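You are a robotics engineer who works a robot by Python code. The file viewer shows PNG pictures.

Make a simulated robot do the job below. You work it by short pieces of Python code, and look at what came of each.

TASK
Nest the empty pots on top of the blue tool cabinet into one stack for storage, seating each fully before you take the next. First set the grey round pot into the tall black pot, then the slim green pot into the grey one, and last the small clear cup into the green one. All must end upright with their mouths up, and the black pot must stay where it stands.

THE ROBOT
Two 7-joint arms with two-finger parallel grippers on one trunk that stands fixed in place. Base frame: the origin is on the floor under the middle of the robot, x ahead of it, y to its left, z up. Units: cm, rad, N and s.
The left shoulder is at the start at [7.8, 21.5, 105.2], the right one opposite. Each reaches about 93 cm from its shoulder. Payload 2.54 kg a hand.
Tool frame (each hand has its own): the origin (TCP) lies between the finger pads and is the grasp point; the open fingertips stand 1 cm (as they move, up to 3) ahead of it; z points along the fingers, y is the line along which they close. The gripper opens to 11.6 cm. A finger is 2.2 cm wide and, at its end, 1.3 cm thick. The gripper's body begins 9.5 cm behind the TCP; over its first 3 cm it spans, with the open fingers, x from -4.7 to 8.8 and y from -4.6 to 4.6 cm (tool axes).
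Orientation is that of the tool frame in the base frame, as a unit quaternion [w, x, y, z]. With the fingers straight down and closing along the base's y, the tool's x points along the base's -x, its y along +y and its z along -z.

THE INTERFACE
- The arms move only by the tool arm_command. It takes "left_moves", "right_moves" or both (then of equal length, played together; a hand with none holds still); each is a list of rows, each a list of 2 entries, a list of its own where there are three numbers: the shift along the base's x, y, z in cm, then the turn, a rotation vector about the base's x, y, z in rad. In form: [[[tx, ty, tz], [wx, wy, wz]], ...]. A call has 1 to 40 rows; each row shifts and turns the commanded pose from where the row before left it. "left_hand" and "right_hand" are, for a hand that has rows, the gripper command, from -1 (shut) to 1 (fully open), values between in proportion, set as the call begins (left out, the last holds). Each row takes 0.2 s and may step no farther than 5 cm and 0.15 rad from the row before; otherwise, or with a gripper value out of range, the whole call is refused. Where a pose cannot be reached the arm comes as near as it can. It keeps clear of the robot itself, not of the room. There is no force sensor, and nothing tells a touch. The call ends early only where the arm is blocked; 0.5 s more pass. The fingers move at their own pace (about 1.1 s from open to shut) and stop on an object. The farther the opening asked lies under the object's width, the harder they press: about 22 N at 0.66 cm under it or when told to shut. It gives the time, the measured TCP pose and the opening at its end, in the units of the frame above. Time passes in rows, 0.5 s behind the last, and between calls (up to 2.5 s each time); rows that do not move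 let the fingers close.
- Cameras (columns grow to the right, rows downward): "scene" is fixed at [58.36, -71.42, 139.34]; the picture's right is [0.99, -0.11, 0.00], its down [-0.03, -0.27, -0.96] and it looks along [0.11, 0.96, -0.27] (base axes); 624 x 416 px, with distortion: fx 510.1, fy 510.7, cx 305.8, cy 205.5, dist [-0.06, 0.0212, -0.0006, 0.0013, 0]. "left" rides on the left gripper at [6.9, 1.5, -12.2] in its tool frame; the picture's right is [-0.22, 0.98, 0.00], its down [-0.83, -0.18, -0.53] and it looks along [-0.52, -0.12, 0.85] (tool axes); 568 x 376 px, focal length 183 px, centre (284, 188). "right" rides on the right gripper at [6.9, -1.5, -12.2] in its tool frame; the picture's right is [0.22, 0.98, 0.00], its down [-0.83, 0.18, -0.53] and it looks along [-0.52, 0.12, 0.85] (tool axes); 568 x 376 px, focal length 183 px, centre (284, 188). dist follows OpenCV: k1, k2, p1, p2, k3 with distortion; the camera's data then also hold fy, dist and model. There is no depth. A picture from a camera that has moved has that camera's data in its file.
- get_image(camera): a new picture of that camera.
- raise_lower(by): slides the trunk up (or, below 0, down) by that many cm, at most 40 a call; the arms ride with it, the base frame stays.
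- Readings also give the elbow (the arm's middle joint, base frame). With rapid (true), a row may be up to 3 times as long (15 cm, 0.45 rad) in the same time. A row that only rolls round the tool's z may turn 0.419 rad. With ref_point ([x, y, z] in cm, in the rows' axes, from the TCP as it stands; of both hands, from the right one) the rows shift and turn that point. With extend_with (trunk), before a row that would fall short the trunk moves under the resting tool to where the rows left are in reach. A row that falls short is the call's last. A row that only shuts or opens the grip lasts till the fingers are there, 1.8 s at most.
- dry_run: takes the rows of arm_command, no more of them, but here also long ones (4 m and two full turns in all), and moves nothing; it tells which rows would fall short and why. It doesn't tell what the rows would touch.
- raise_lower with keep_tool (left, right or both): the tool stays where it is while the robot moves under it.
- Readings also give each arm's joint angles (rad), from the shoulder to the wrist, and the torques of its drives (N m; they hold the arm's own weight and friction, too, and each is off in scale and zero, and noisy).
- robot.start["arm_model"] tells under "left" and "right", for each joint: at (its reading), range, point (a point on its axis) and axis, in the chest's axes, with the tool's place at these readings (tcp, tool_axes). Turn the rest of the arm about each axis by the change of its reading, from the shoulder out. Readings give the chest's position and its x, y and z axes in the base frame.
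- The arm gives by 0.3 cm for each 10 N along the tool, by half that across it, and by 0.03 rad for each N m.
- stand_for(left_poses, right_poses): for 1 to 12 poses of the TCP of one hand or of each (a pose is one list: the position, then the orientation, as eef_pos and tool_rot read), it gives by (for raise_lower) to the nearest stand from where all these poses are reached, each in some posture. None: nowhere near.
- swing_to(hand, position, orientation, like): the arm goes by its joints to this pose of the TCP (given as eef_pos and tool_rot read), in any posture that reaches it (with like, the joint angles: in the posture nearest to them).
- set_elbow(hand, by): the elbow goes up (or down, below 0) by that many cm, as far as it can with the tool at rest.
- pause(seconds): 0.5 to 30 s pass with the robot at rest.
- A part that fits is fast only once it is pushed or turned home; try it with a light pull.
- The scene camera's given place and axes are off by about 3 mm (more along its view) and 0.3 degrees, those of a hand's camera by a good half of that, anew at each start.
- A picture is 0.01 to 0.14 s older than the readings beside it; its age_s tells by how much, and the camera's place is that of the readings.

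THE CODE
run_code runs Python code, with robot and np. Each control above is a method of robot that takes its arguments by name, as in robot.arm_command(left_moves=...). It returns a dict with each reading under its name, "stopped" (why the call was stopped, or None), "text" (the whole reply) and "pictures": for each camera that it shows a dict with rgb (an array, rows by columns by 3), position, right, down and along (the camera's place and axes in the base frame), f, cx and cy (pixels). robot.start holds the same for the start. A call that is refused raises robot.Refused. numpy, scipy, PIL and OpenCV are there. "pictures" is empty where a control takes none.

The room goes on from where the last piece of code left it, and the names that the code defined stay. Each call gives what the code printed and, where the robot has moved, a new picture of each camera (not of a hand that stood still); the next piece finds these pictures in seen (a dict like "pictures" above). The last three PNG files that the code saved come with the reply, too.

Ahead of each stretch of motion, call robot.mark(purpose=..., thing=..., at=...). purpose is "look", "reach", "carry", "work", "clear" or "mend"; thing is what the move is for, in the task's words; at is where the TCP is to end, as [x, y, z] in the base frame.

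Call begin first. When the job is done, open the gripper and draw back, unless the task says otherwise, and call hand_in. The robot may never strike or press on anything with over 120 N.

Request:
begin()

```text
The code runs in /workdir/runs/start0.
clock: 0.0
left_eef_pos: [35.94, 19.27, 126.79]
left_tool_rot: [0.0, 0.0, 1.0, 0.001]
left_opening: 11.59
left_joint angles: [2.96, 0.609, -2.147, 1.506, -0.531, 2.011, -2.342]
left_joint torques: [7.59, -4.45, 6.19, -6.0, -0.03, 0.02, -0.02]
left_elbow: [14.05, 40.26, 134.32]
right_eef_pos: [53.06, -16.37, 126.87]
right_tool_rot: [0.0, 0.001, 1.0, 0.0]
right_opening: 11.61
right_joint angles: [2.625, 0.265, -2.253, 0.887, -0.621, 2.011, -2.665]
right_joint torques: [14.58, -0.74, 4.47, -4.52, -0.03, 0.16, -0.03]
right_elbow: [25.65, -29.26, 134.13]
trunk travel left (down, up): [-28.9, 0.0]
chest position: [4.78, -0.0, 105.1]
chest axes: [[1.0, -0.0004, 0.0], [0.0004, 1.0, 0.0], [0.0, 0.0, 1.0]]
at 0 s; pictures: scene, right, left
```

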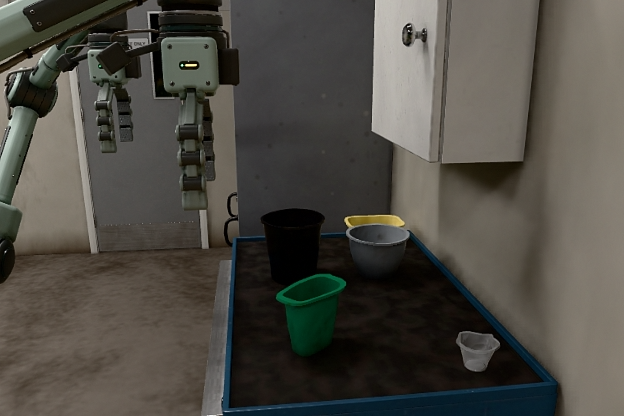

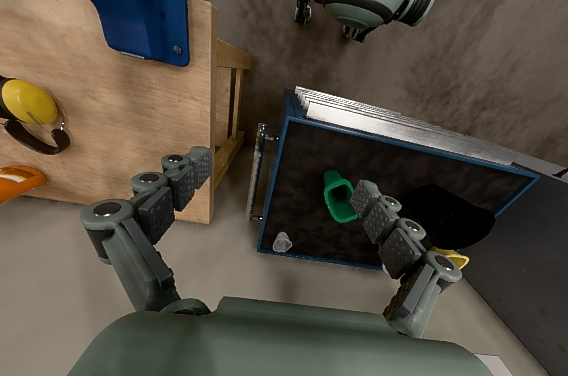

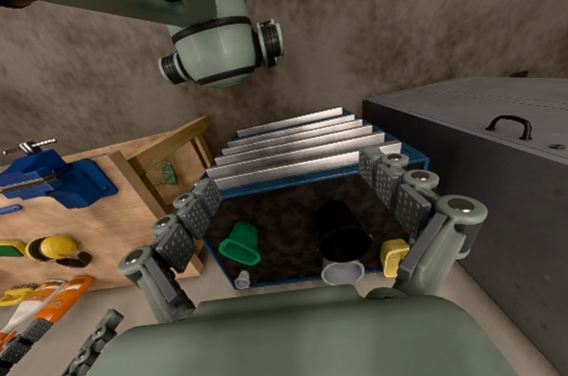

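```python
from PIL import Image
import cv2, json
st = robot.start
print(st.keys())
for k,v in st['pictures'].items():
    print(k, {kk:(vv if kk!='rgb' else vv.shape) for kk,vv in v.items()})
print(st['arm_model'])
def up(img, box, s, name, gamma=1.0):
    x0,y0,x1,y1 = box
    c = img[y0:y1,x0:x1].astype(np.float32)/255
    c = (np.clip(c,0,1)**gamma*255).astype(np.uint8)
    c = cv2.resize(c,None,fx=s,fy=s,interpolation=cv2.INTER_CUBIC)
    Image.fromarray(c).save(name)
P0 = st['pictures']
up(P0['scene']['rgb'],(210,190,570,416),4,'a.png',0.6)
up(P0['right']['rgb'],(240,70,568,290),4,'b.png',0.6)
up(P0['left']['rgb'],(190,130,440,300),5,'c.png',0.6)
```

```text
dict_keys(['stopped', 'text', 'clock', 'left_eef_pos', 'left_tool_rot', 'left_opening', 'left_joint angles', 'left_joint torques', 'left_elbow', 'right_eef_pos', 'right_tool_rot', 'right_opening', 'right_joint angles', 'right_joint torques', 'right_elbow', 'trunk travel left (down, up)', 'chest position', 'chest axes', 'pictures', 'arm_model'])
scene {'position': array([ 58.36, -71.42, 139.34]), 'right': array([ 0.9937, -0.1119,  0.    ]), 'down': array([-0.0306, -0.2713, -0.962 ]), 'along': array([ 0.1077,  0.956 , -0.2731]), 'f': 510.1, 'cx': 305.8, 'cy': 205.5, 'fy': 510.7, 'dist': array([-0.06  ,  0.0212, -0.0006,  0.0013,  0.    ]), 'model': 'radial', 'age_s': 0.024, 'rgb': (416, 624, 3)}
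right {'position': array([ 46.19, -17.93, 139.01]), 'right': array([-2.146e-01,  9.767e-01,  9.000e-04]), 'down': array([0.8256, 0.1809, 0.5345]), 'along': array([ 0.5219,  0.1155, -0.8451]), 'f': 182.6, 'cx': 284.0, 'cy': 188.0, 'age_s': 0.032, 'rgb': (376, 568, 3)}
left {'position': array([ 29.08,  20.74, 138.9 ]), 'right': array([ 2.165e-01,  9.762e-01, -2.000e-04]), 'down': array([ 0.8248, -0.1828,  0.5351]), 'along': array([ 0.5224, -0.116 , -0.8448]), 'f': 182.6, 'cx': 284.0, 'cy': 188.0, 'age_s': 0.05, 'rgb': (376, 568, 3)}
{'left': {'at': [2.96008, 0.60947, -2.14623, 1.50552, -0.53075, 2.00992, -2.34188], 'range': [[-1.15192, 2.96706], [-0.40143, 2.56563], [-2.56563, 2.56563], [0.03491, 2.51327], [-2.86234, 2.86234], [-2.00713, 2.00713], [-3.00197, 3.00197]], 'point': [[3.0, 15.06, 0.0], [3.0, 21.5, 0.0], [4.56, 27.51, 8.47], [9.43, 40.16, 28.98], [16.5, 34.33, 35.17], [31.07, 19.32, 45.01], [31.08, 19.32, 39.52]], 'axis': [[0.0, -1.0, 0.0], [-0.9836, 0.0, 0.1806], [-0.1481, -0.5724, -0.8065], [0.7689, 0.4462, -0.4579], [-0.6303, 0.6491, -0.4259], [0.7174, 0.6966, 0.0001], [-0.0006, 0.0005, 1.0]], 'slides': [False, False, False, False, False, False, False], 'tcp': [31.09, 19.31, 21.52], 'tool_axes': [[-1.0, 0.0004, -0.0006], [0.0004, 1.0, -0.0005], [0.0006, -0.0005, -1.0]]}, 'right': {'at': [2.6248, 0.26494, -2.25392, 0.88575, -0.62186, 2.00992, -2.66547], 'range': [[-1.15192, 2.96706], [-0.40143, 2.56563], [-2.56563, 2.56563], [0.03491, 2.51327], [-2.86234, 2.86234], [-2.00713, 2.00713], [-3.00197, 3.00197]], 'point': [[3.0, -15.06, 0.0], [3.0, -21.5, 0.0], [8.01, -24.25, 8.81], [20.99, -29.17, 29.1], [29.66, -26.01, 35.2], [48.26, -16.44, 45.05], [48.26, -16.44, 39.55]], 'axis': [[0.0, -1.0, 0.0], [0.8694, 0.0, -0.4941], [0.4769, -0.2618, 0.8391], [-0.5927, 0.6092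, 0.5269], [0.8044, 0.4141, 0.426], [-0.4576, 0.8891, -0.0001], [0.0009, 0.0003, -1.0]], 'slides': [False, False, False, False, False, False, False], 'tcp': [48.28, -16.43, 21.55], 'tool_axes': [[-1.0, 0.0008, -0.0009], [0.0008, 1.0, 0.0003], [0.0009, 0.0003, -1.0]]}}
at 0 s; pictures: a.png, b.png, c.png
```

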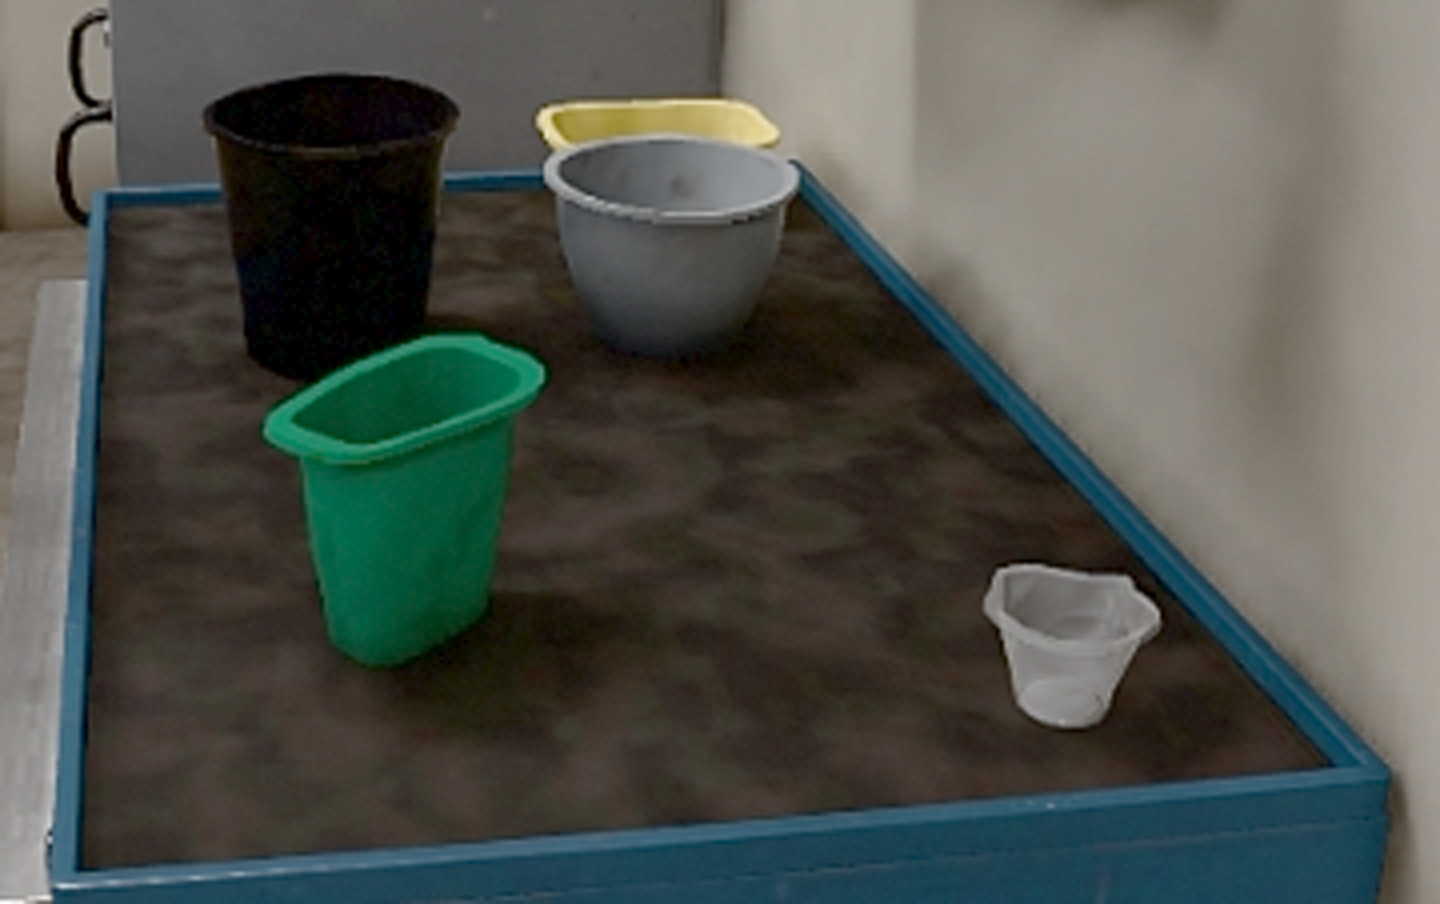

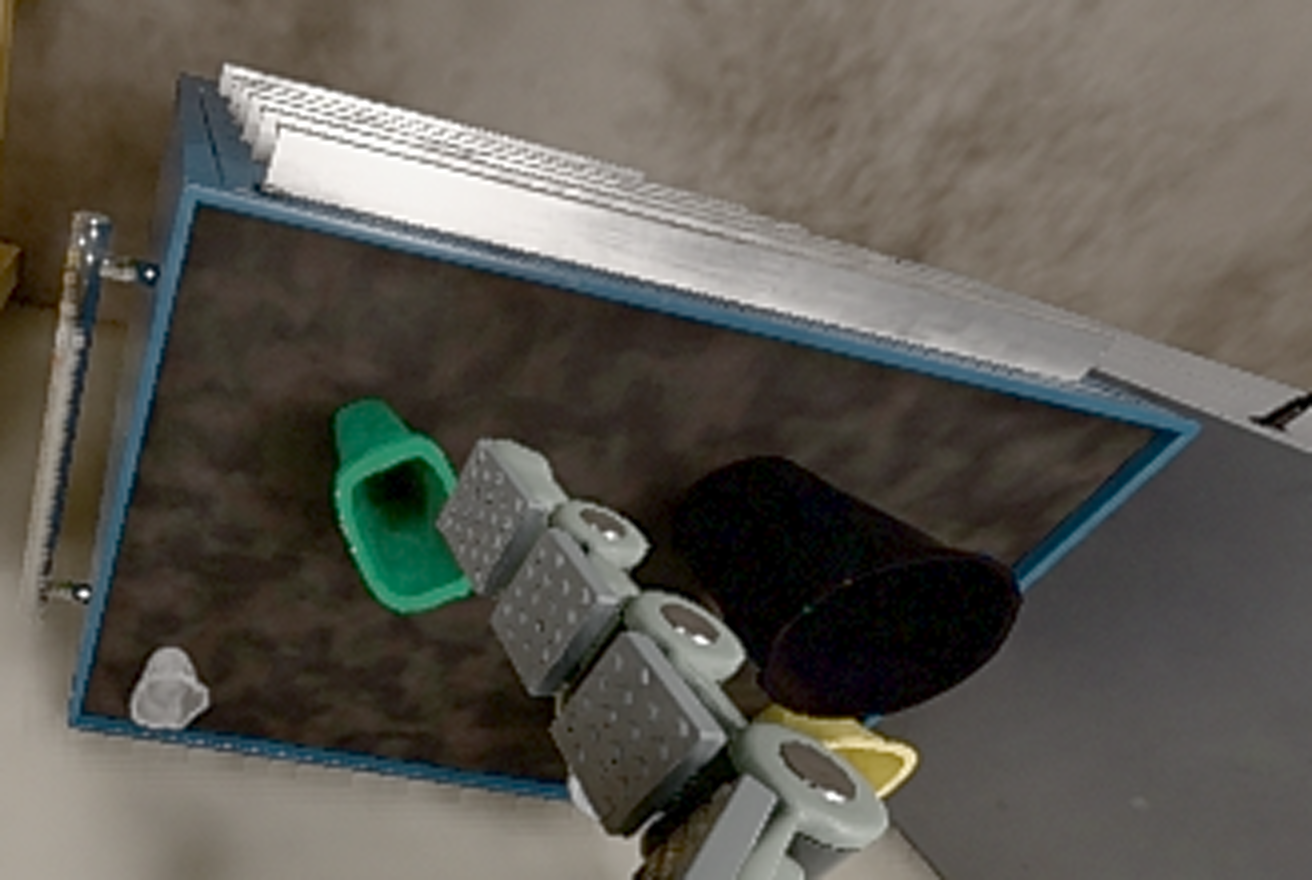

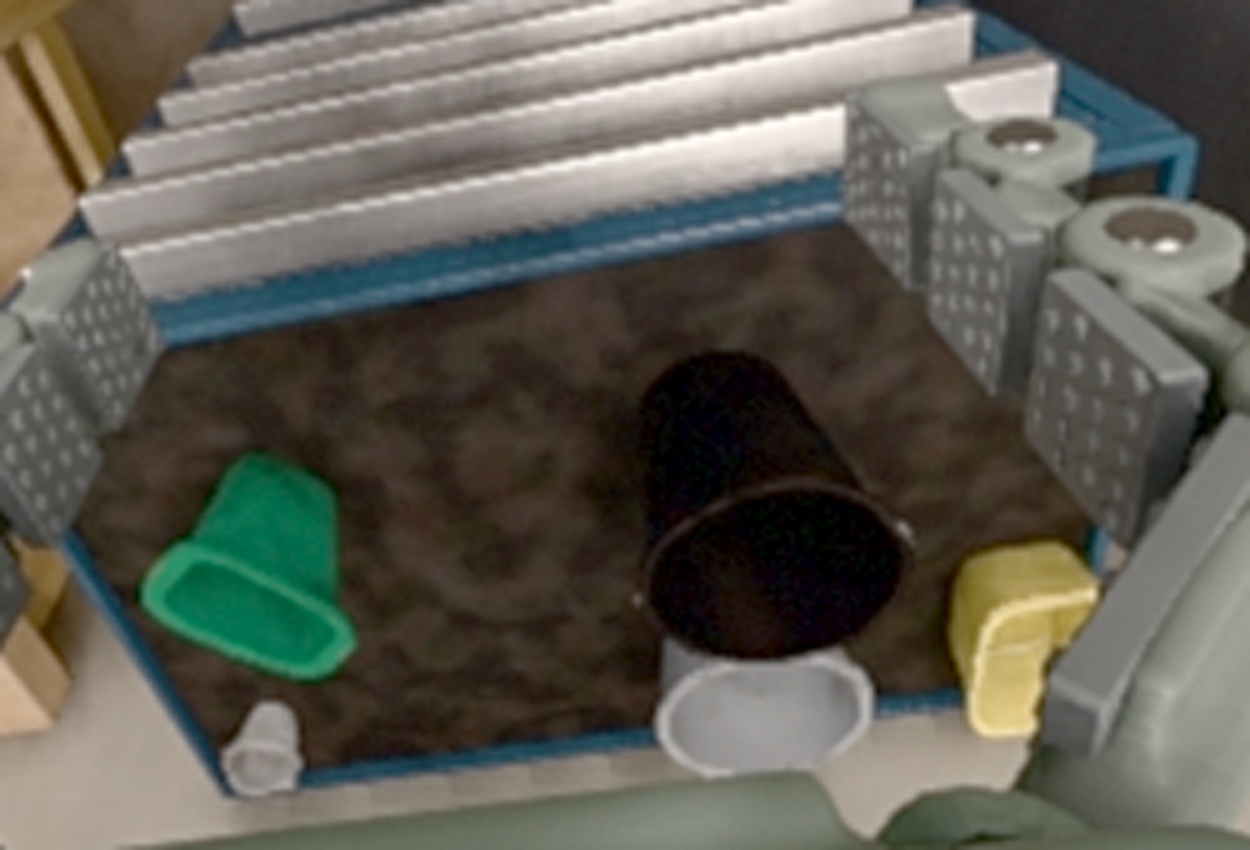

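```python
from scipy.optimize import least_squares
from scipy.spatial.transform import Rotation as Rot
np.set_printoptions(precision=2, suppress=True, linewidth=160)
def camR(c):
    R=np.array([c['right'],c['down'],c['along']],float)
    U,S,Vt=np.linalg.svd(R); return U@Vt
def proj(c,X):
    X=np.atleast_2d(np.array(X,float))
    p=(X-np.array(c['position']))@camR(c).T
    x=p[:,0]/p[:,2]; y=p[:,1]/p[:,2]
    if 'dist' in c:
        k1,k2,p1,p2,k3=c['dist']; r2=x*x+y*y
        f=1+k1*r2+k2*r2**2+k3*r2**3
        x,y=x*f+2*p1*x*y+p2*(r2+2*x*x), y*f+p1*(r2+2*y*y)+2*p2*x*y
    return np.stack([c['f']*x+c['cx'], c.get('fy',c['f'])*y+c['cy']],1)
def ray(c,uv):
    uv=np.array(uv,float).reshape(-1,2)
    K=np.array([[c['f'],0,c['cx']],[0,c.get('fy',c['f']),c['cy']],[0,0,1]])
    n=cv2.undistortPoints(uv.reshape(-1,1,2),K,np.array(c.get('dist',np.zeros(5)),float)).reshape(-1,2)
    d=np.c_[n,np.ones(len(n))]@camR(c)
    return d/np.linalg.norm(d,axis=1,keepdims=True)
def onz(c,uv,z):
    d=ray(c,uv); o=np.array(c['position']); return o+d*((z-o[2])/d[:,2])[:,None]
def tri(obs):
    A=np.zeros((3,3)); b=np.zeros(3)
    for c,uv in obs:
        d=ray(c,uv)[0]; M=np.eye(3)-np.outer(d,d); A+=M; b+=M@np.array(c['position'])
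    X=np.linalg.solve(A,b)
    return X,[ (proj(c,X)[0]-uv) for c,uv in obs]
def px(p,box,s): # zoomed coordinates -> picture
    return (np.array(p,float)+0.5)/s-0.5+np.array(box[:2])
S,Rr,L=P0['scene'],P0['right'],P0['left']
a=lambda p:px(p,(210,190),4); b=lambda p:px(p,(240,70),4); c_=lambda p:px(p,(190,130),5)
print('front right corner',tri([(S,a((55,884))),(Rr,b((188,186)))]))
print('back right corner',tri([(S,a((1387,768))),(Rr,b((70,722))),(L,c_((226,796)))]))
print('front left corner',tri([(S,a((94,190))),(Rr,b((1200,427))),(L,c_((1195,138)))]))
print('inner FR',tri([(S,a((82,870))),(Rr,b((198,205)))]))
```

```text
front right corner (array([ 54.01, -15.58,  96.42]), [array([ 0.05, -0.02]), array([-0.  , -0.03])])
back right corner (array([ 99.26, -15.85,  96.99]), [array([-0.87,  0.85]), array([-0.16,  0.41]), array([0.1 , 0.05])])
front left corner (array([53.99, 51.76, 96.87]), [array([ 1.05, -1.69]), array([-1.79, -1.7 ]), array([ 0.47, -0.18])])
inner FR (array([ 54.86, -14.81,  96.31]), [array([ 0.24, -0.1 ]), array([-0.  , -0.15])])
at 0 s; pictures: none, as the robot has not moved
```

```python
def upg(img, box, s, name=None, gamma=1.0, pts=None, step=10, gain=1.0):
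    x0,y0,x1,y1 = box
    c = img[y0:y1,x0:x1].astype(np.float32)/255*gain
    c = (np.clip(c,0,1)**gamma*255).astype(np.uint8)
    c = np.ascontiguousarray(cv2.resize(c,None,fx=s,fy=s,interpolation=cv2.INTER_CUBIC))
    if step:
        for x in range((x0//step+1)*step,x1,step):
            X=int((x-x0+0.5)*s); cv2.line(c,(X,0),(X,8),(255,255,0),1); cv2.putText(c,str(x),(X-12,20),0,0.4,(255,255,0),1)
        for y in range((y0//step+1)*step,y1,step):
            Y=int((y-y0+0.5)*s); cv2.line(c,(0,Y),(8,Y),(255,255,0),1); cv2.putText(c,str(y),(10,Y+4),0,0.4,(255,255,0),1)
    if pts is not None:
        for P,col in pts:
            for u,v in P:
                if np.isfinite(u) and abs(u)<1e4 and abs(v)<1e4:
                    cv2.circle(c,(int((u-x0+0.5)*s),int((v-y0+0.5)*s)),1,col,-1)
    if name: Image.fromarray(c).save(name)
    return c
upg(S['rgb'],(250,195,420,295),8,'a.png',0.5)
upg(S['rgb'],(265,262,365,365),10,'b.png',0.7)
upg(S['rgb'],(445,320,515,380),14,'c.png',0.8)
```

```text
at 0 s; pictures: a.png, b.png, c.png
```

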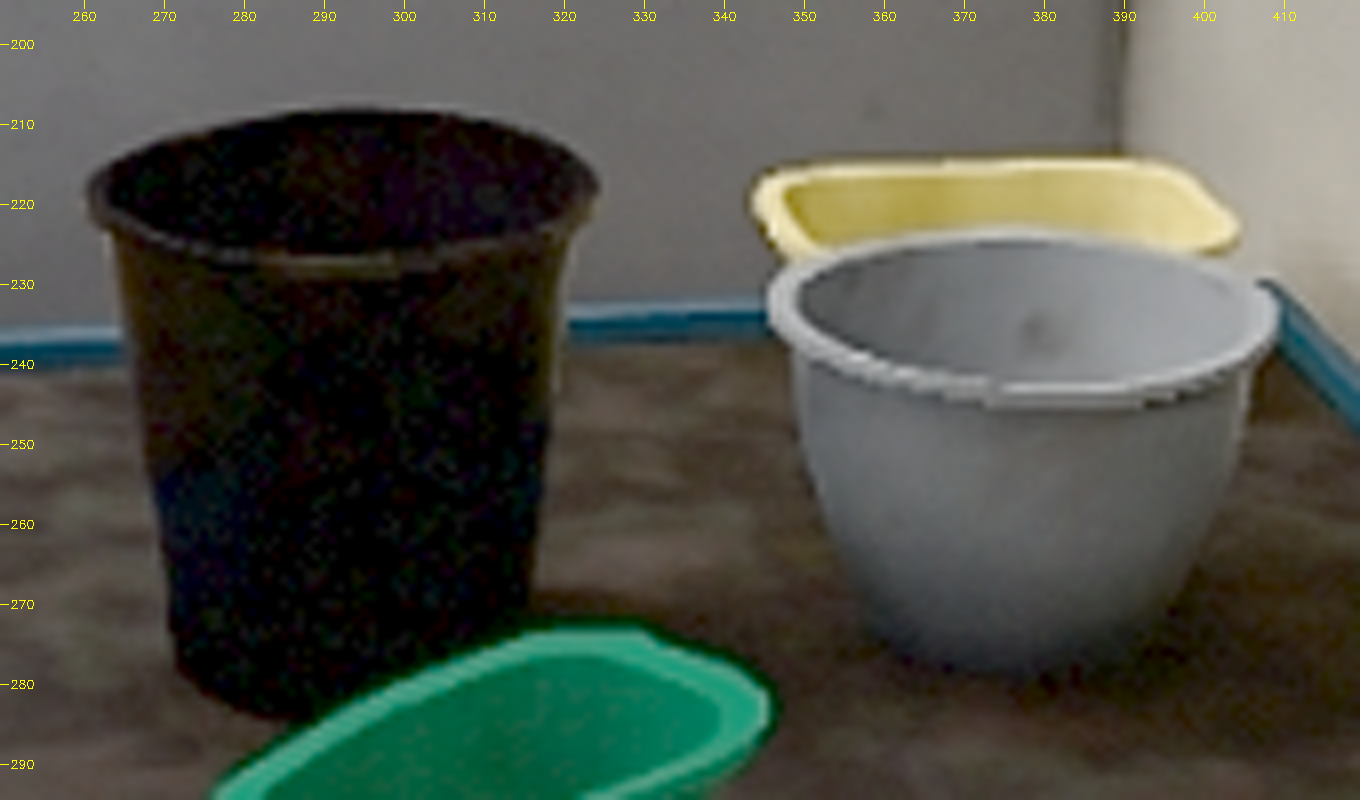

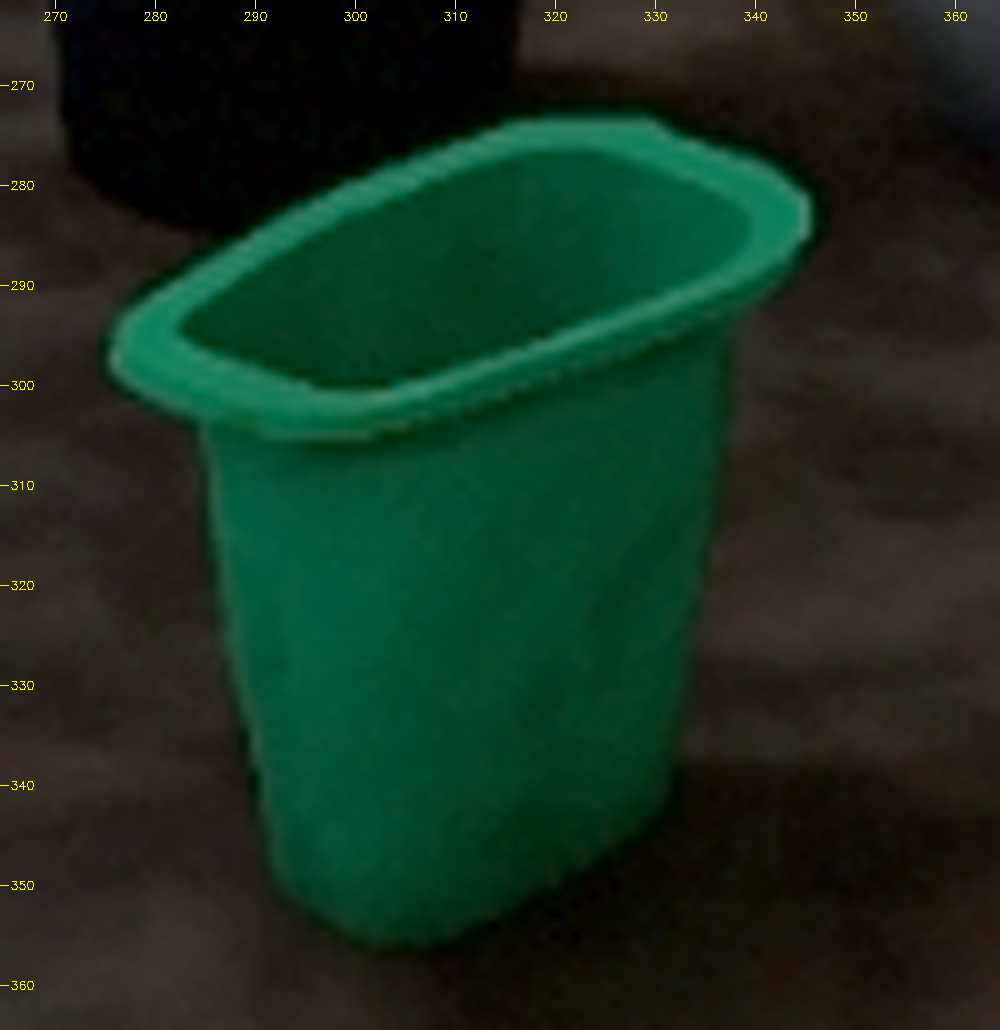

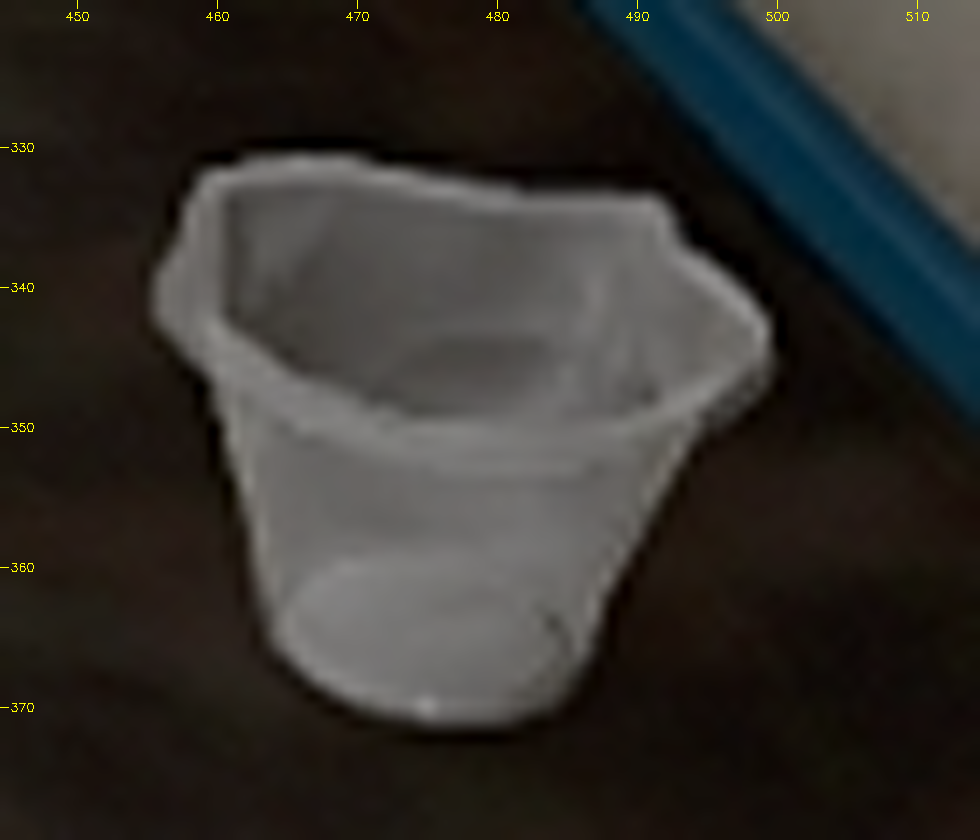

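```python
upg(L['rgb'],(305,190,415,292),10,'a.png',0.5)
upg(L['rgb'],(208,212,275,295),12,'b.png',0.7)
upg(Rr['rgb'],(265,160,505,270),6,'c.png',0.55)
```

```text
at 0 s; pictures: a.png, b.png, c.png
```

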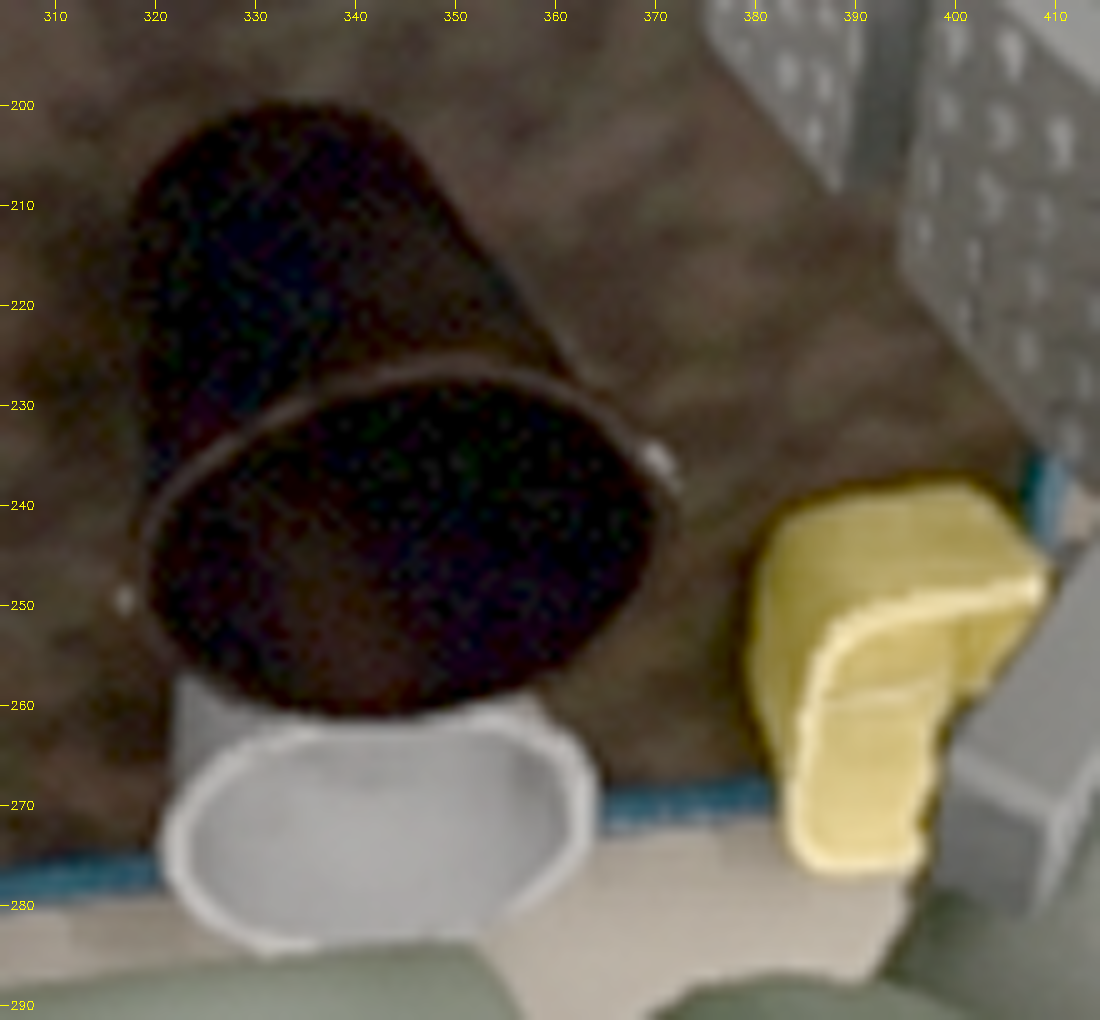

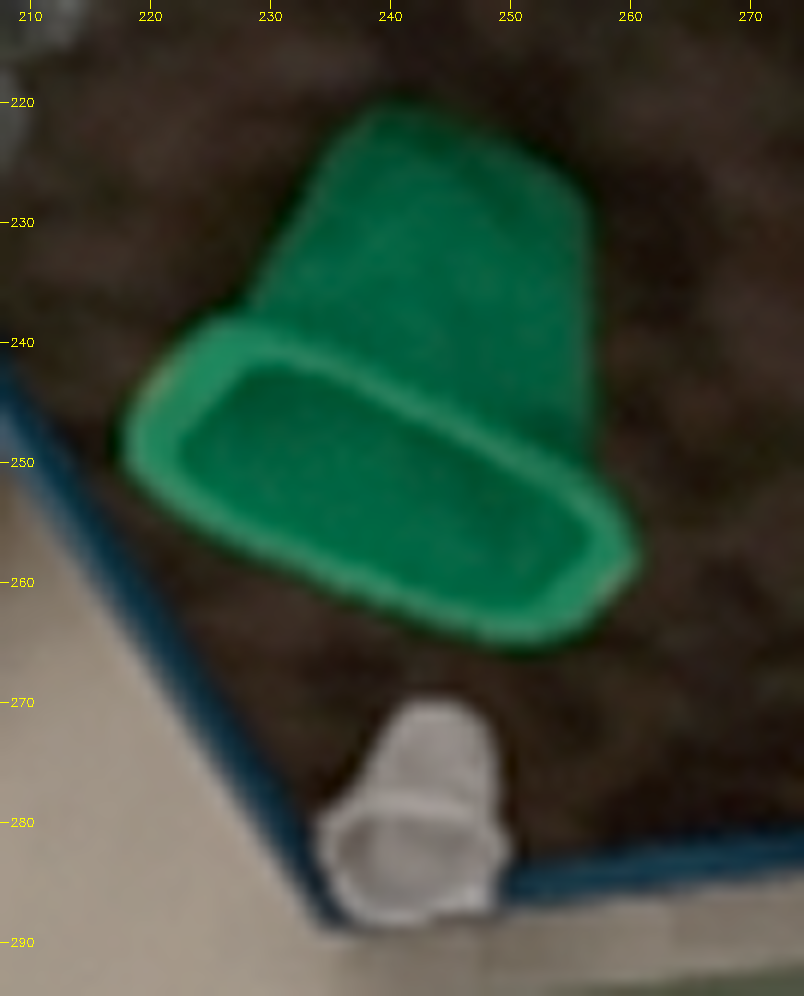

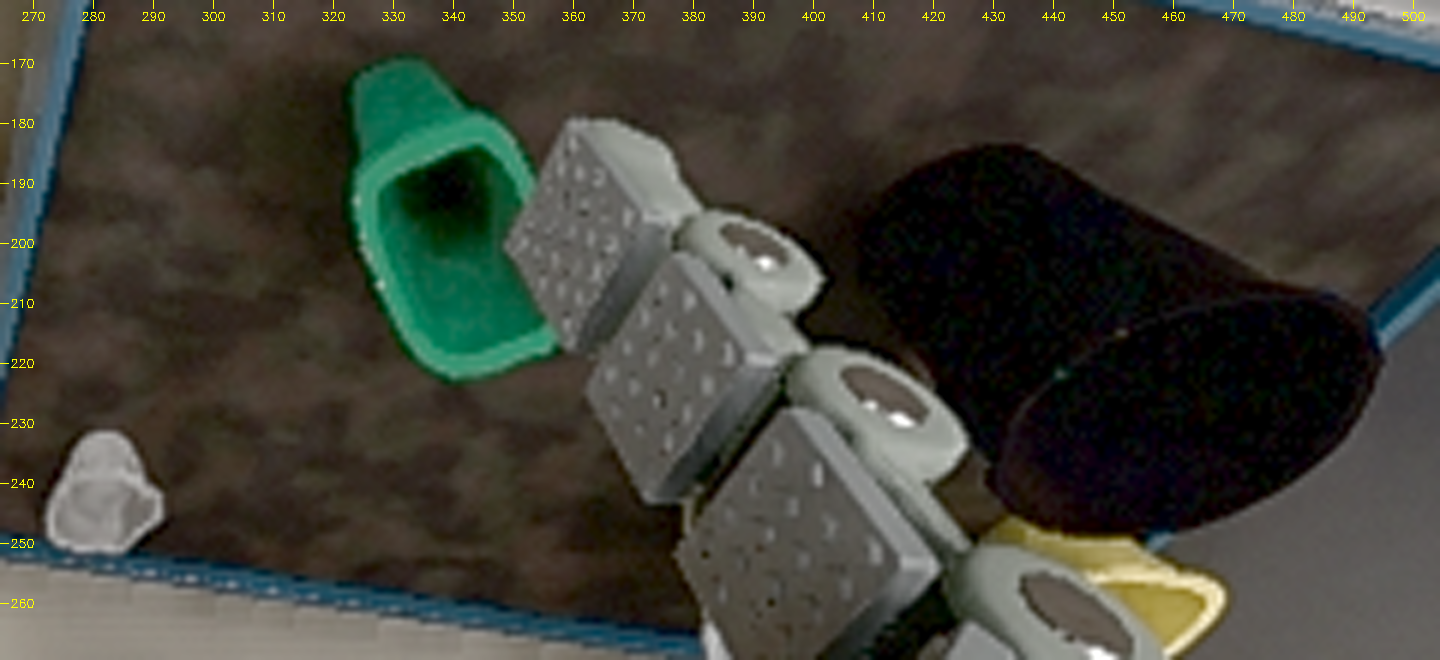

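```python
def circ(cx,cy,z,r,n=120):
    t=np.linspace(0,2*np.pi,n,endpoint=False); return np.c_[cx+r*np.cos(t),cy+r*np.sin(t),np.full(n,z)]
def fitc(obs,x0,fixz=None):
    def res(p):
        z=p[2] if fixz is None else fixz
        C=circ(p[0],p[1],z,p[3],1440); out=[]
        for c,uv in obs:
            q=proj(c,C); 
            W=onz(c,uv,z); 
            for u,w in zip(uv,W):
                d=np.linalg.norm(q-u,axis=1).min()
                out.append(d*np.sign(np.hypot(w[0]-p[0],w[1]-p[1])-p[3]))
        return np.array(out)
    r=least_squares(res,x0,diff_step=1e-3,x_scale=1.0)
    return r.x,r.fun
sa=lambda p:px(p,(250,195),8); la=lambda p:px(p,(305,190),10); ra=lambda p:px(p,(265,160),6)
blkS=sa([(88,195),(120,160),(200,127),(280,112),(360,107),(450,114),(540,142),(598,185),(575,222),(500,250),(400,267),(320,269),(230,262),(130,234)])
blkL=la([(140,560),(165,490),(240,420),(330,378),(450,358),(560,378),(650,440),(678,510),(630,610),(520,688),(380,720),(250,703),(175,650)])
blkR=ra([(993,470),(1020,405),(1070,362),(1130,325),(1230,295),(1320,292),(1380,345),(1350,425),(1270,495),(1180,530),(1090,533),(1020,512)])
print('black',fitc([(S,blkS),(L,blkL),(Rr,blkR)],[67,27,110,7]))
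print('black S+L',fitc([(S,blkS),(L,blkL)],[67,27,110,7])[0])
print('black S+R',fitc([(S,blkS),(Rr,blkR)],[67,27,110,7])[0])
grS=sa([(768,300),(800,266),(880,240),(1020,227),(1140,238),(1230,265),(1279,305),(1250,350),(1170,383),(1060,395),(940,385),(830,352)])
grL=la([(162,850),(185,790),(240,742),(320,720),(500,703),(570,740),(598,800),(575,870),(510,915),(270,953),(200,915)])
print('grey',fitc([(S,grS),(L,grL)],[85,27,105,7]))
grSi=sa([(798,300),(830,268),(900,247),(1020,238),(1140,249),(1210,272),(1248,305),(1220,345),(1150,372),(1060,381),(940,371),(850,343)])
grLi=la([(190,848),(215,795),(280,752),(380,738),(490,732),(550,760),(572,810),(550,860),(490,905),(280,937),(220,905)])
print('grey inner',fitc([(S,grSi),(L,grLi)],[85,27,105,7]))
# green outlines at different heights
sb=lambda p:px(p,(265,262),10); lb=lambda p:px(p,(208,212),12)
gS=sb([(110,350),(130,315),(200,262),(300,203),(420,152),(520,119),(640,117),(700,145),(770,168),(811,210),(795,248),(720,293),(600,335),(480,378),(380,412),(290,420),(190,400),(130,380)])
gL=lb([(122,445),(140,390),(190,330),(230,314),(300,338),(420,392),(540,452),(605,492),(640,555),(605,605),(545,645),(470,640),(370,603),(260,558),(170,515)])
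gR=ra([(353,200),(365,165),(420,132),(475,112),(510,130),(535,178),(555,352),(500,372),(455,381),(415,360),(385,305),(362,250)])
gSi=sb([(178,330),(230,280),(310,232),(420,182),(520,152),(600,151),(690,178),(752,215),(730,255),(660,292),(560,333),(450,372),(370,390),(300,385),(230,358)])
gLi=lb([(180,445),(215,400),(265,365),(320,375),(420,420),(520,470),(590,525),(570,570),(520,610),(450,605),(350,565),(250,520),(195,485)])
gRi=ra([(380,205),(400,180),(470,145),(500,170),(520,215),(540,332),(480,348),(440,345),(410,305),(388,250)])
import matplotlib; matplotlib.use('Agg'); import matplotlib.pyplot as plt
fig,ax=plt.subplots(1,3,figsize=(16,7))
for A,z in zip(ax,(105,106,107)):
    for c,g,col in((S,gS,'r'),(L,gL,'g'),(Rr,gR,'b'),(S,gSi,'r'),(L,gLi,'g'),(Rr,gRi,'b')):
        W=onz(c,g,z); A.plot(W[:,0],W[:,1],col+'.-')
    A.set_aspect('equal'); A.grid(); A.set_title(str(z))
plt.tight_layout(); plt.savefig('a.png',dpi=85)
```

```text
black (array([ 67.  ,  27.81, 108.76,   6.48]), array([ 1.44, -1.09, -0.85, -0.51, -0.32, -0.54, -1.67, -0.7 ,  0.97,  1.35,  1.81,  1.89,  1.98,  1.81,  0.84,  0.89,  0.58,  0.34,  0.05, -0.78, -1.54,
       -1.28, -1.22, -0.51, -0.11,  0.32,  0.2 , -0.87, -1.61, -2.2 , -1.97, -2.08, -0.81,  1.42,  2.15,  2.94,  2.49,  0.73, -0.21]))
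black S+L [ 66.94  27.51 108.62   6.46]
black S+R [ 67.34  29.18 108.2    6.65]
grey (array([ 84.61,  27.09, 104.88,   6.66]), array([ 0.42, -0.63, -0.71, -0.23,  0.06, -0.02, -0.44, -1.04,  0.06,  0.53,  0.47,  0.05,  0.18, -0.1 , -0.05, -1.12,  0.32,  0.22,  0.04,  0.63,  0.29,
        0.99,  0.31]))
grey inner (array([ 84.63,  27.04, 104.93,   5.78]), array([ 1.05, -0.34, -0.64, -0.52, -0.11, -0.11, -0.31, -0.63,  0.2 ,  0.48,  0.52,  0.33,  0.08, -0.33, -0.7 , -1.98, -0.35,  0.34,  0.51,  0.26,  0.07,
        0.69,  0.28]))
Traceback (most recent call last):
  File "code5", line 38, in <module>
    import matplotlib; matplotlib.use('Agg'); import matplotlib.pyplot as plt
    ^^^^^^^^^^^^^^^^^
ModuleNotFoundError: No module named 'matplotlib'
at 0 s; pictures: none, as the robot has not moved
```

```python
def plot(sets,cx,cy,half,sz=480,title=''):
    im=np.full((sz,sz,3),255,np.uint8); k=sz/(2*half)
    T=lambda x,y:(int((x-cx+half)*k),int(sz-(y-cy+half)*k))
    for g in range(int(cx-half),int(cx+half)+1):
        cv2.line(im,T(g,cy-half),T(g,cy+half),(225,225,225) if g%5 else (160,160,160),1)
        if g%2==0: cv2.putText(im,str(g),(T(g,0)[0]-8,sz-4),0,0.35,(0,0,0),1)
    for g in range(int(cy-half),int(cy+half)+1):
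        cv2.line(im,T(cx-half,g),T(cx+half,g),(225,225,225) if g%5 else (160,160,160),1)
        if g%2==0: cv2.putText(im,str(g),(2,T(0,g)[1]+4),0,0.35,(0,0,0),1)
    for W,col in sets:
        pts=[T(w[0],w[1]) for w in W]
        for p,q in zip(pts,pts[1:]+pts[:1]): cv2.line(im,p,q,col,1,cv2.LINE_AA); cv2.circle(im,p,2,col,-1)
    cv2.putText(im,title,(30,20),0,0.6,(0,0,0),1)
    return im
RED,GRN,BLU=(220,0,0),(0,150,0),(0,0,220)
ims=[plot([(onz(c,g,z),col) for c,g,col in((S,gS,RED),(L,gL,GRN),(Rr,gR,BLU),(S,gSi,RED),(L,gLi,GRN),(Rr,gRi,BLU))],67,-2,9,title=str(z)) for z in (104.5,105.5,106.5)]
ims2=[plot([(onz(c,g,z),col) for c,g,col in((S,blkS,RED),(L,blkL,GRN),(Rr,blkR,BLU))],67,28,9,title=str(z)) for z in (108.2,108.8)]
ims2.append(plot([(onz(c,g,104.9),col) for c,g,col in((S,grS,RED),(L,grL,GRN),(S,grSi,RED),(L,grLi,GRN))],85,27,9,title='grey'))
Image.fromarray(np.vstack([np.hstack(ims),np.hstack(ims2)])).save('a.png')
```

```text
at 0 s; pictures: a.png
```

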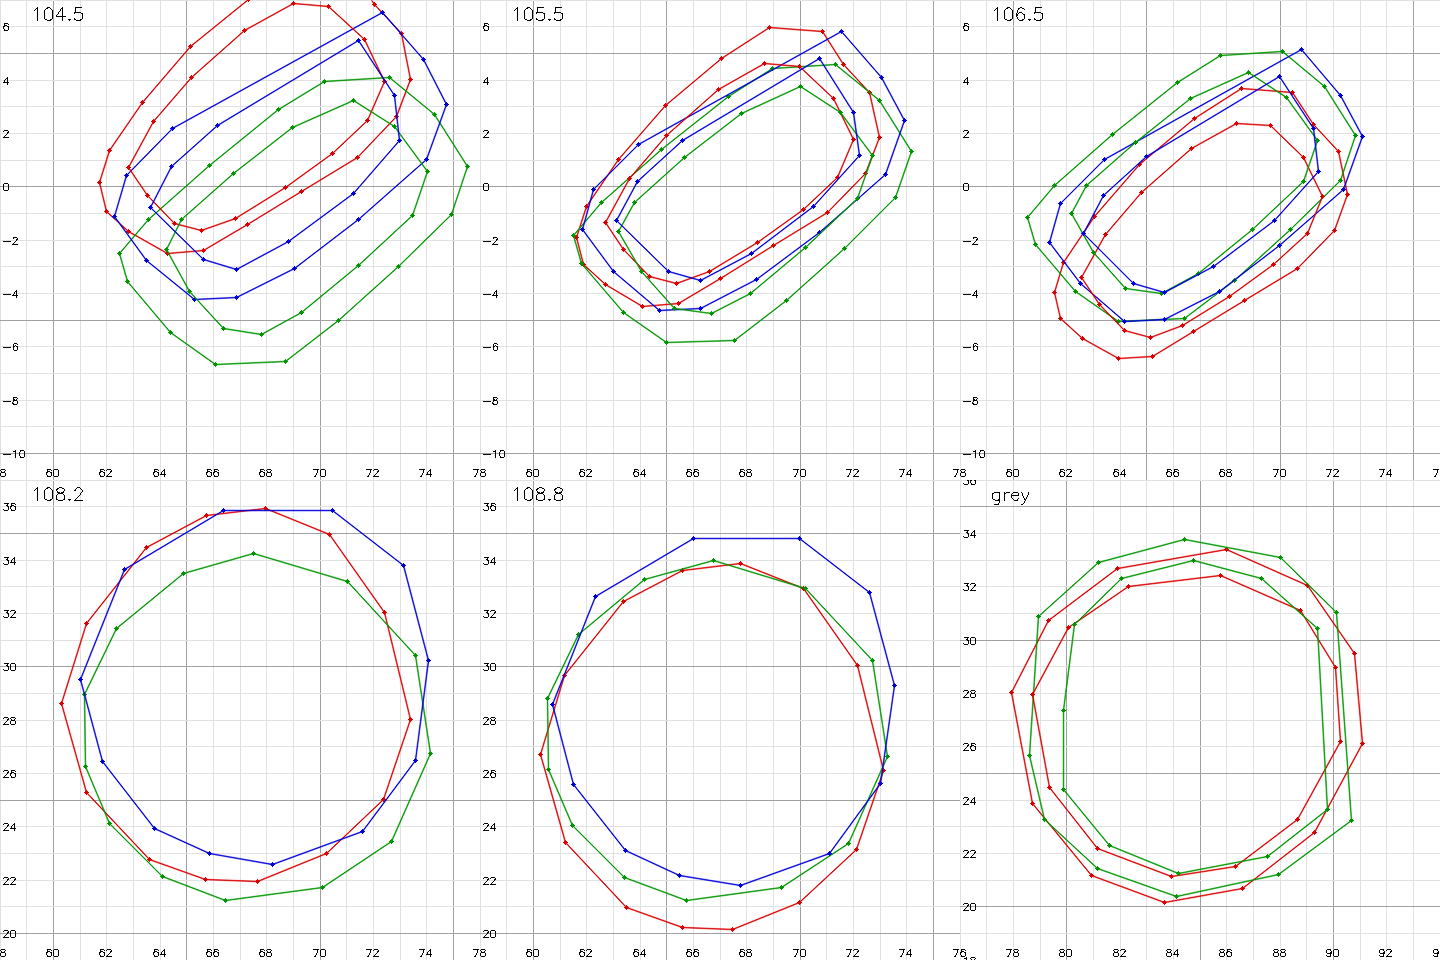

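```python
def onplane(c,uv,ax,val):
    d=ray(c,uv); o=np.array(c['position']); return o+d*((val-o[ax])/d[:,ax])[:,None]
upg(S['rgb'],(350,0,624,260),4,'a.png',0.8,step=20)
for xw in (99.5,101,103):
    p=onplane(S,[(524,161)],0,xw)[0]
    print(xw,p, onplane(S,[(441,162.5),(432,162)],1,p[1]), onz(S,[(372,131),(432,162)],p[2]))
sc=lambda p:px(p,(445,320),14)
print('cup base',tri([(S,sc((430,640))),(Rr,ra((105,455))),(L,lb((442,738)))]))
print('cup rim',tri([(S,sc((455,305))),(Rr,ra((103,515))),(L,lb((412,857)))]))
upg(Rr['rgb'],(262,222,302,262),20,'b.png',0.9,step=5)
upg(Rr['rgb'],(330,230,568,376),5,'c.png',0.7,step=20)
```

```text
99.5 [ 99.5   -0.36 124.96] [[ 86.4   -0.36 124.98]
 [ 85.01  -0.36 125.08]] [[ 84.55  35.07 124.96]
 [ 85.25   0.26 124.96]]
101 [101.     2.23 124.43] [[ 87.42   2.23 124.46]
 [ 85.98   2.23 124.56]] [[ 85.51  38.95 124.43]
 [ 86.23   2.87 124.43]]
103 [103.     5.68 123.73] [[ 88.78   5.68 123.76]
 [ 87.28   5.68 123.87]] [[ 86.78  44.13 123.73]
 [ 87.53   6.36 123.73]]
cup base (array([90.83, -8.85, 96.11]), [array([ 0.32, -1.07]), array([-0.34, -0.51]), array([ 0.2 , -0.03])])
cup rim (array([ 90.66,  -8.95, 100.27]), [array([ 0.54, -1.36]), array([-0.35, -0.94]), array([0.25, 0.14])])
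at 0 s; pictures: a.png, b.png, c.png
```

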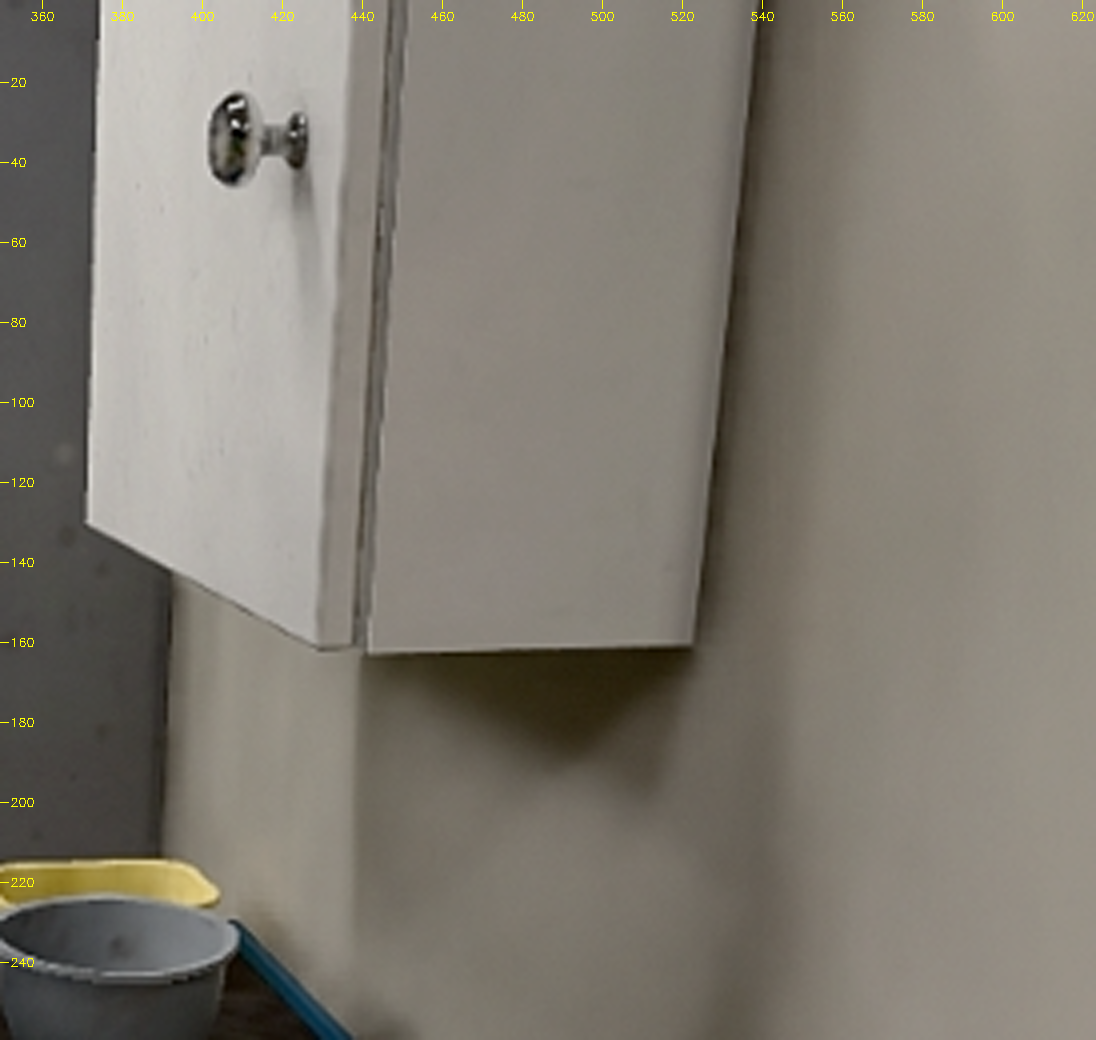

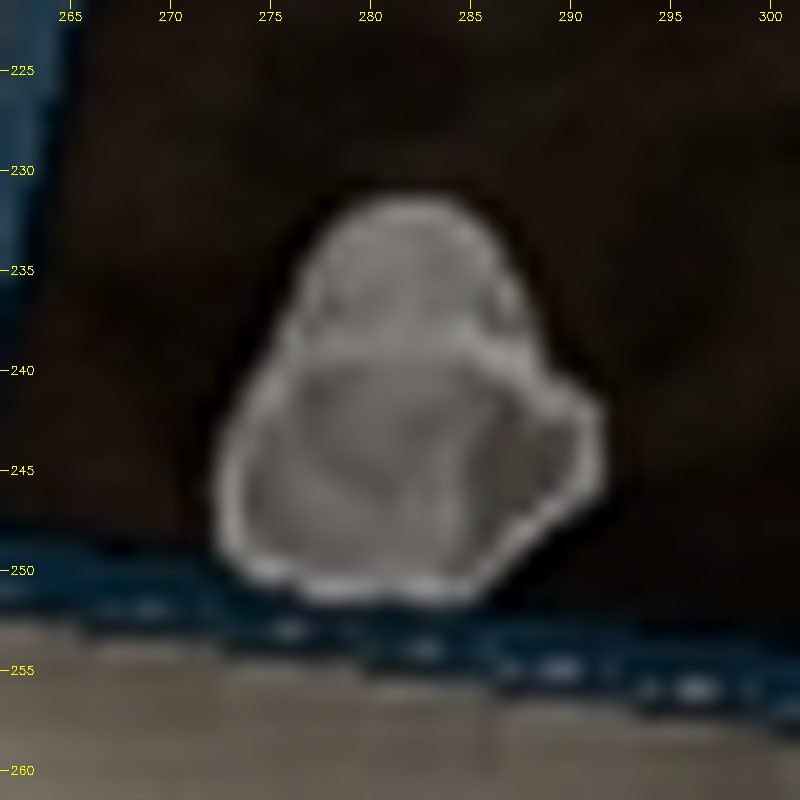

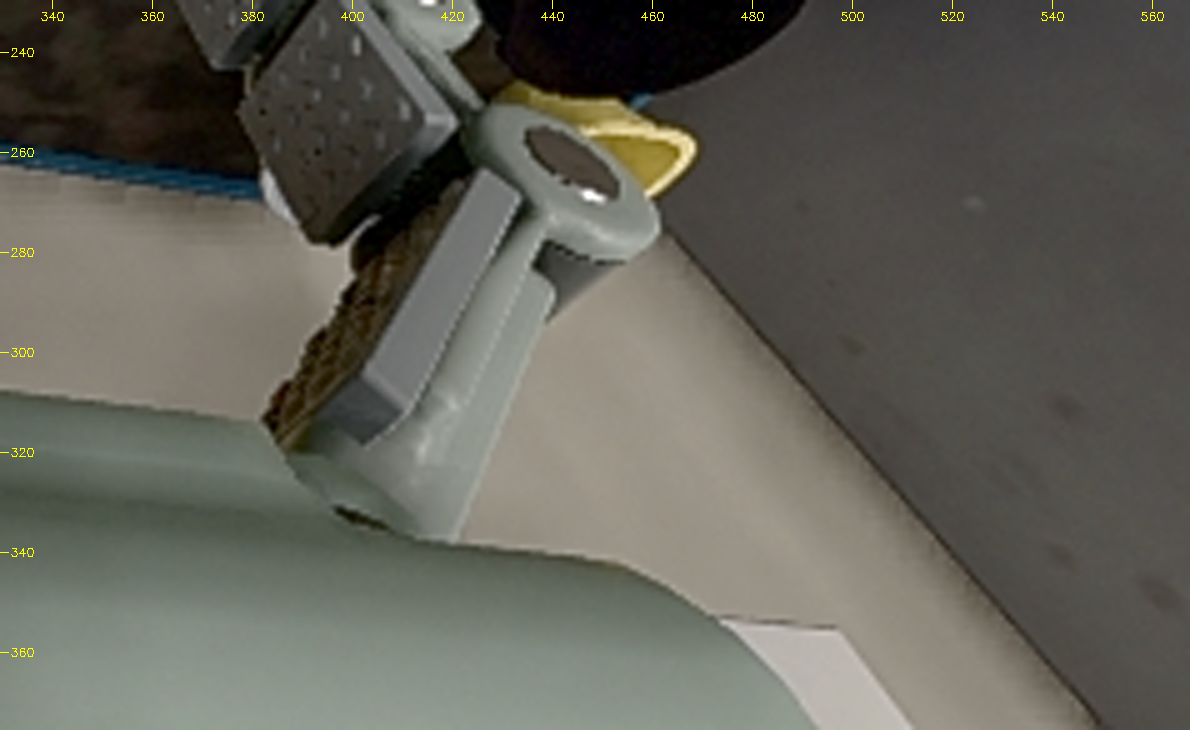

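```python
rc=lambda p:px(p,(330,230),5)
X,e=tri([(S,np.array((371,130.3))),(Rr,rc((838,630)))]); print('wall cab far corner',X,e)
print(onz(S,[(429,162),(441,162.5),(523,161)],X[2]))
print('knob',onplane(S,[(402,34),(424,34)],0,X[0]))
for nm,uv in (('wall/locker',[(391,150),(391,200)]),):
    print(nm,onplane(S,uv,0,101))
# bases on the mat
for z in (95.3,95.8):
    print(z,'black base',onz(S,sa([(175,660),(290,718),(525,620)]),z),onz(L,la([(130,220),(300,100),(400,125)]),z))
    print(z,'green base',onz(S,sb([(272,870),(400,945),(670,790)]),z),onz(L,lb([(385,103),(580,185)]),z))
upg(S['rgb'],(40,0,260,220),5,'a.png',0.7,step=20)
upg(S['rgb'],(0,0,624,416),2,'b.png',0.7,step=50)
```

```text
wall cab far corner [ 84.37  34.92 125.5 ] [array([ 0.43, -1.75]), array([-1.52, -2.5 ])]
[[ 83.8   -2.4  125.5 ]
 [ 85.39  -2.93 125.5 ]
 [ 97.8   -3.03 125.5 ]]
knob [[ 84.37  15.65 143.78]
 [ 84.37   4.5  143.25]]
wall/locker [[101.    77.28 113.45]
 [101.    74.81  98.48]]
95.3 black base [[62.28 28.44 95.3 ]
 [65.03 24.47 95.3 ]
 [71.84 30.06 95.3 ]] [[66.65 22.98 95.3 ]
 [63.19 28.41 95.3 ]
 [64.76 31.25 95.3 ]]
95.3 green base [[64.14  0.05 95.3 ]
 [65.94 -2.33 95.3 ]
 [70.84  1.74 95.3 ]] [[64.8  -1.65 95.3 ]
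 [68.77  2.52 95.3 ]]
95.8 black base [[62.23 27.31 95.8 ]
 [64.96 23.38 95.8 ]
 [71.68 28.91 95.8 ]] [[66.22 22.95 95.8 ]
 [62.8  28.32 95.8 ]
 [64.35 31.13 95.8 ]]
95.8 green base [[64.08 -0.77 95.8 ]
 [65.85 -3.11 95.8 ]
 [70.7   0.91 95.8 ]] [[64.39 -1.39 95.8 ]
 [68.31  2.72 95.8 ]]
at 0 s; pictures: a.png, b.png
```

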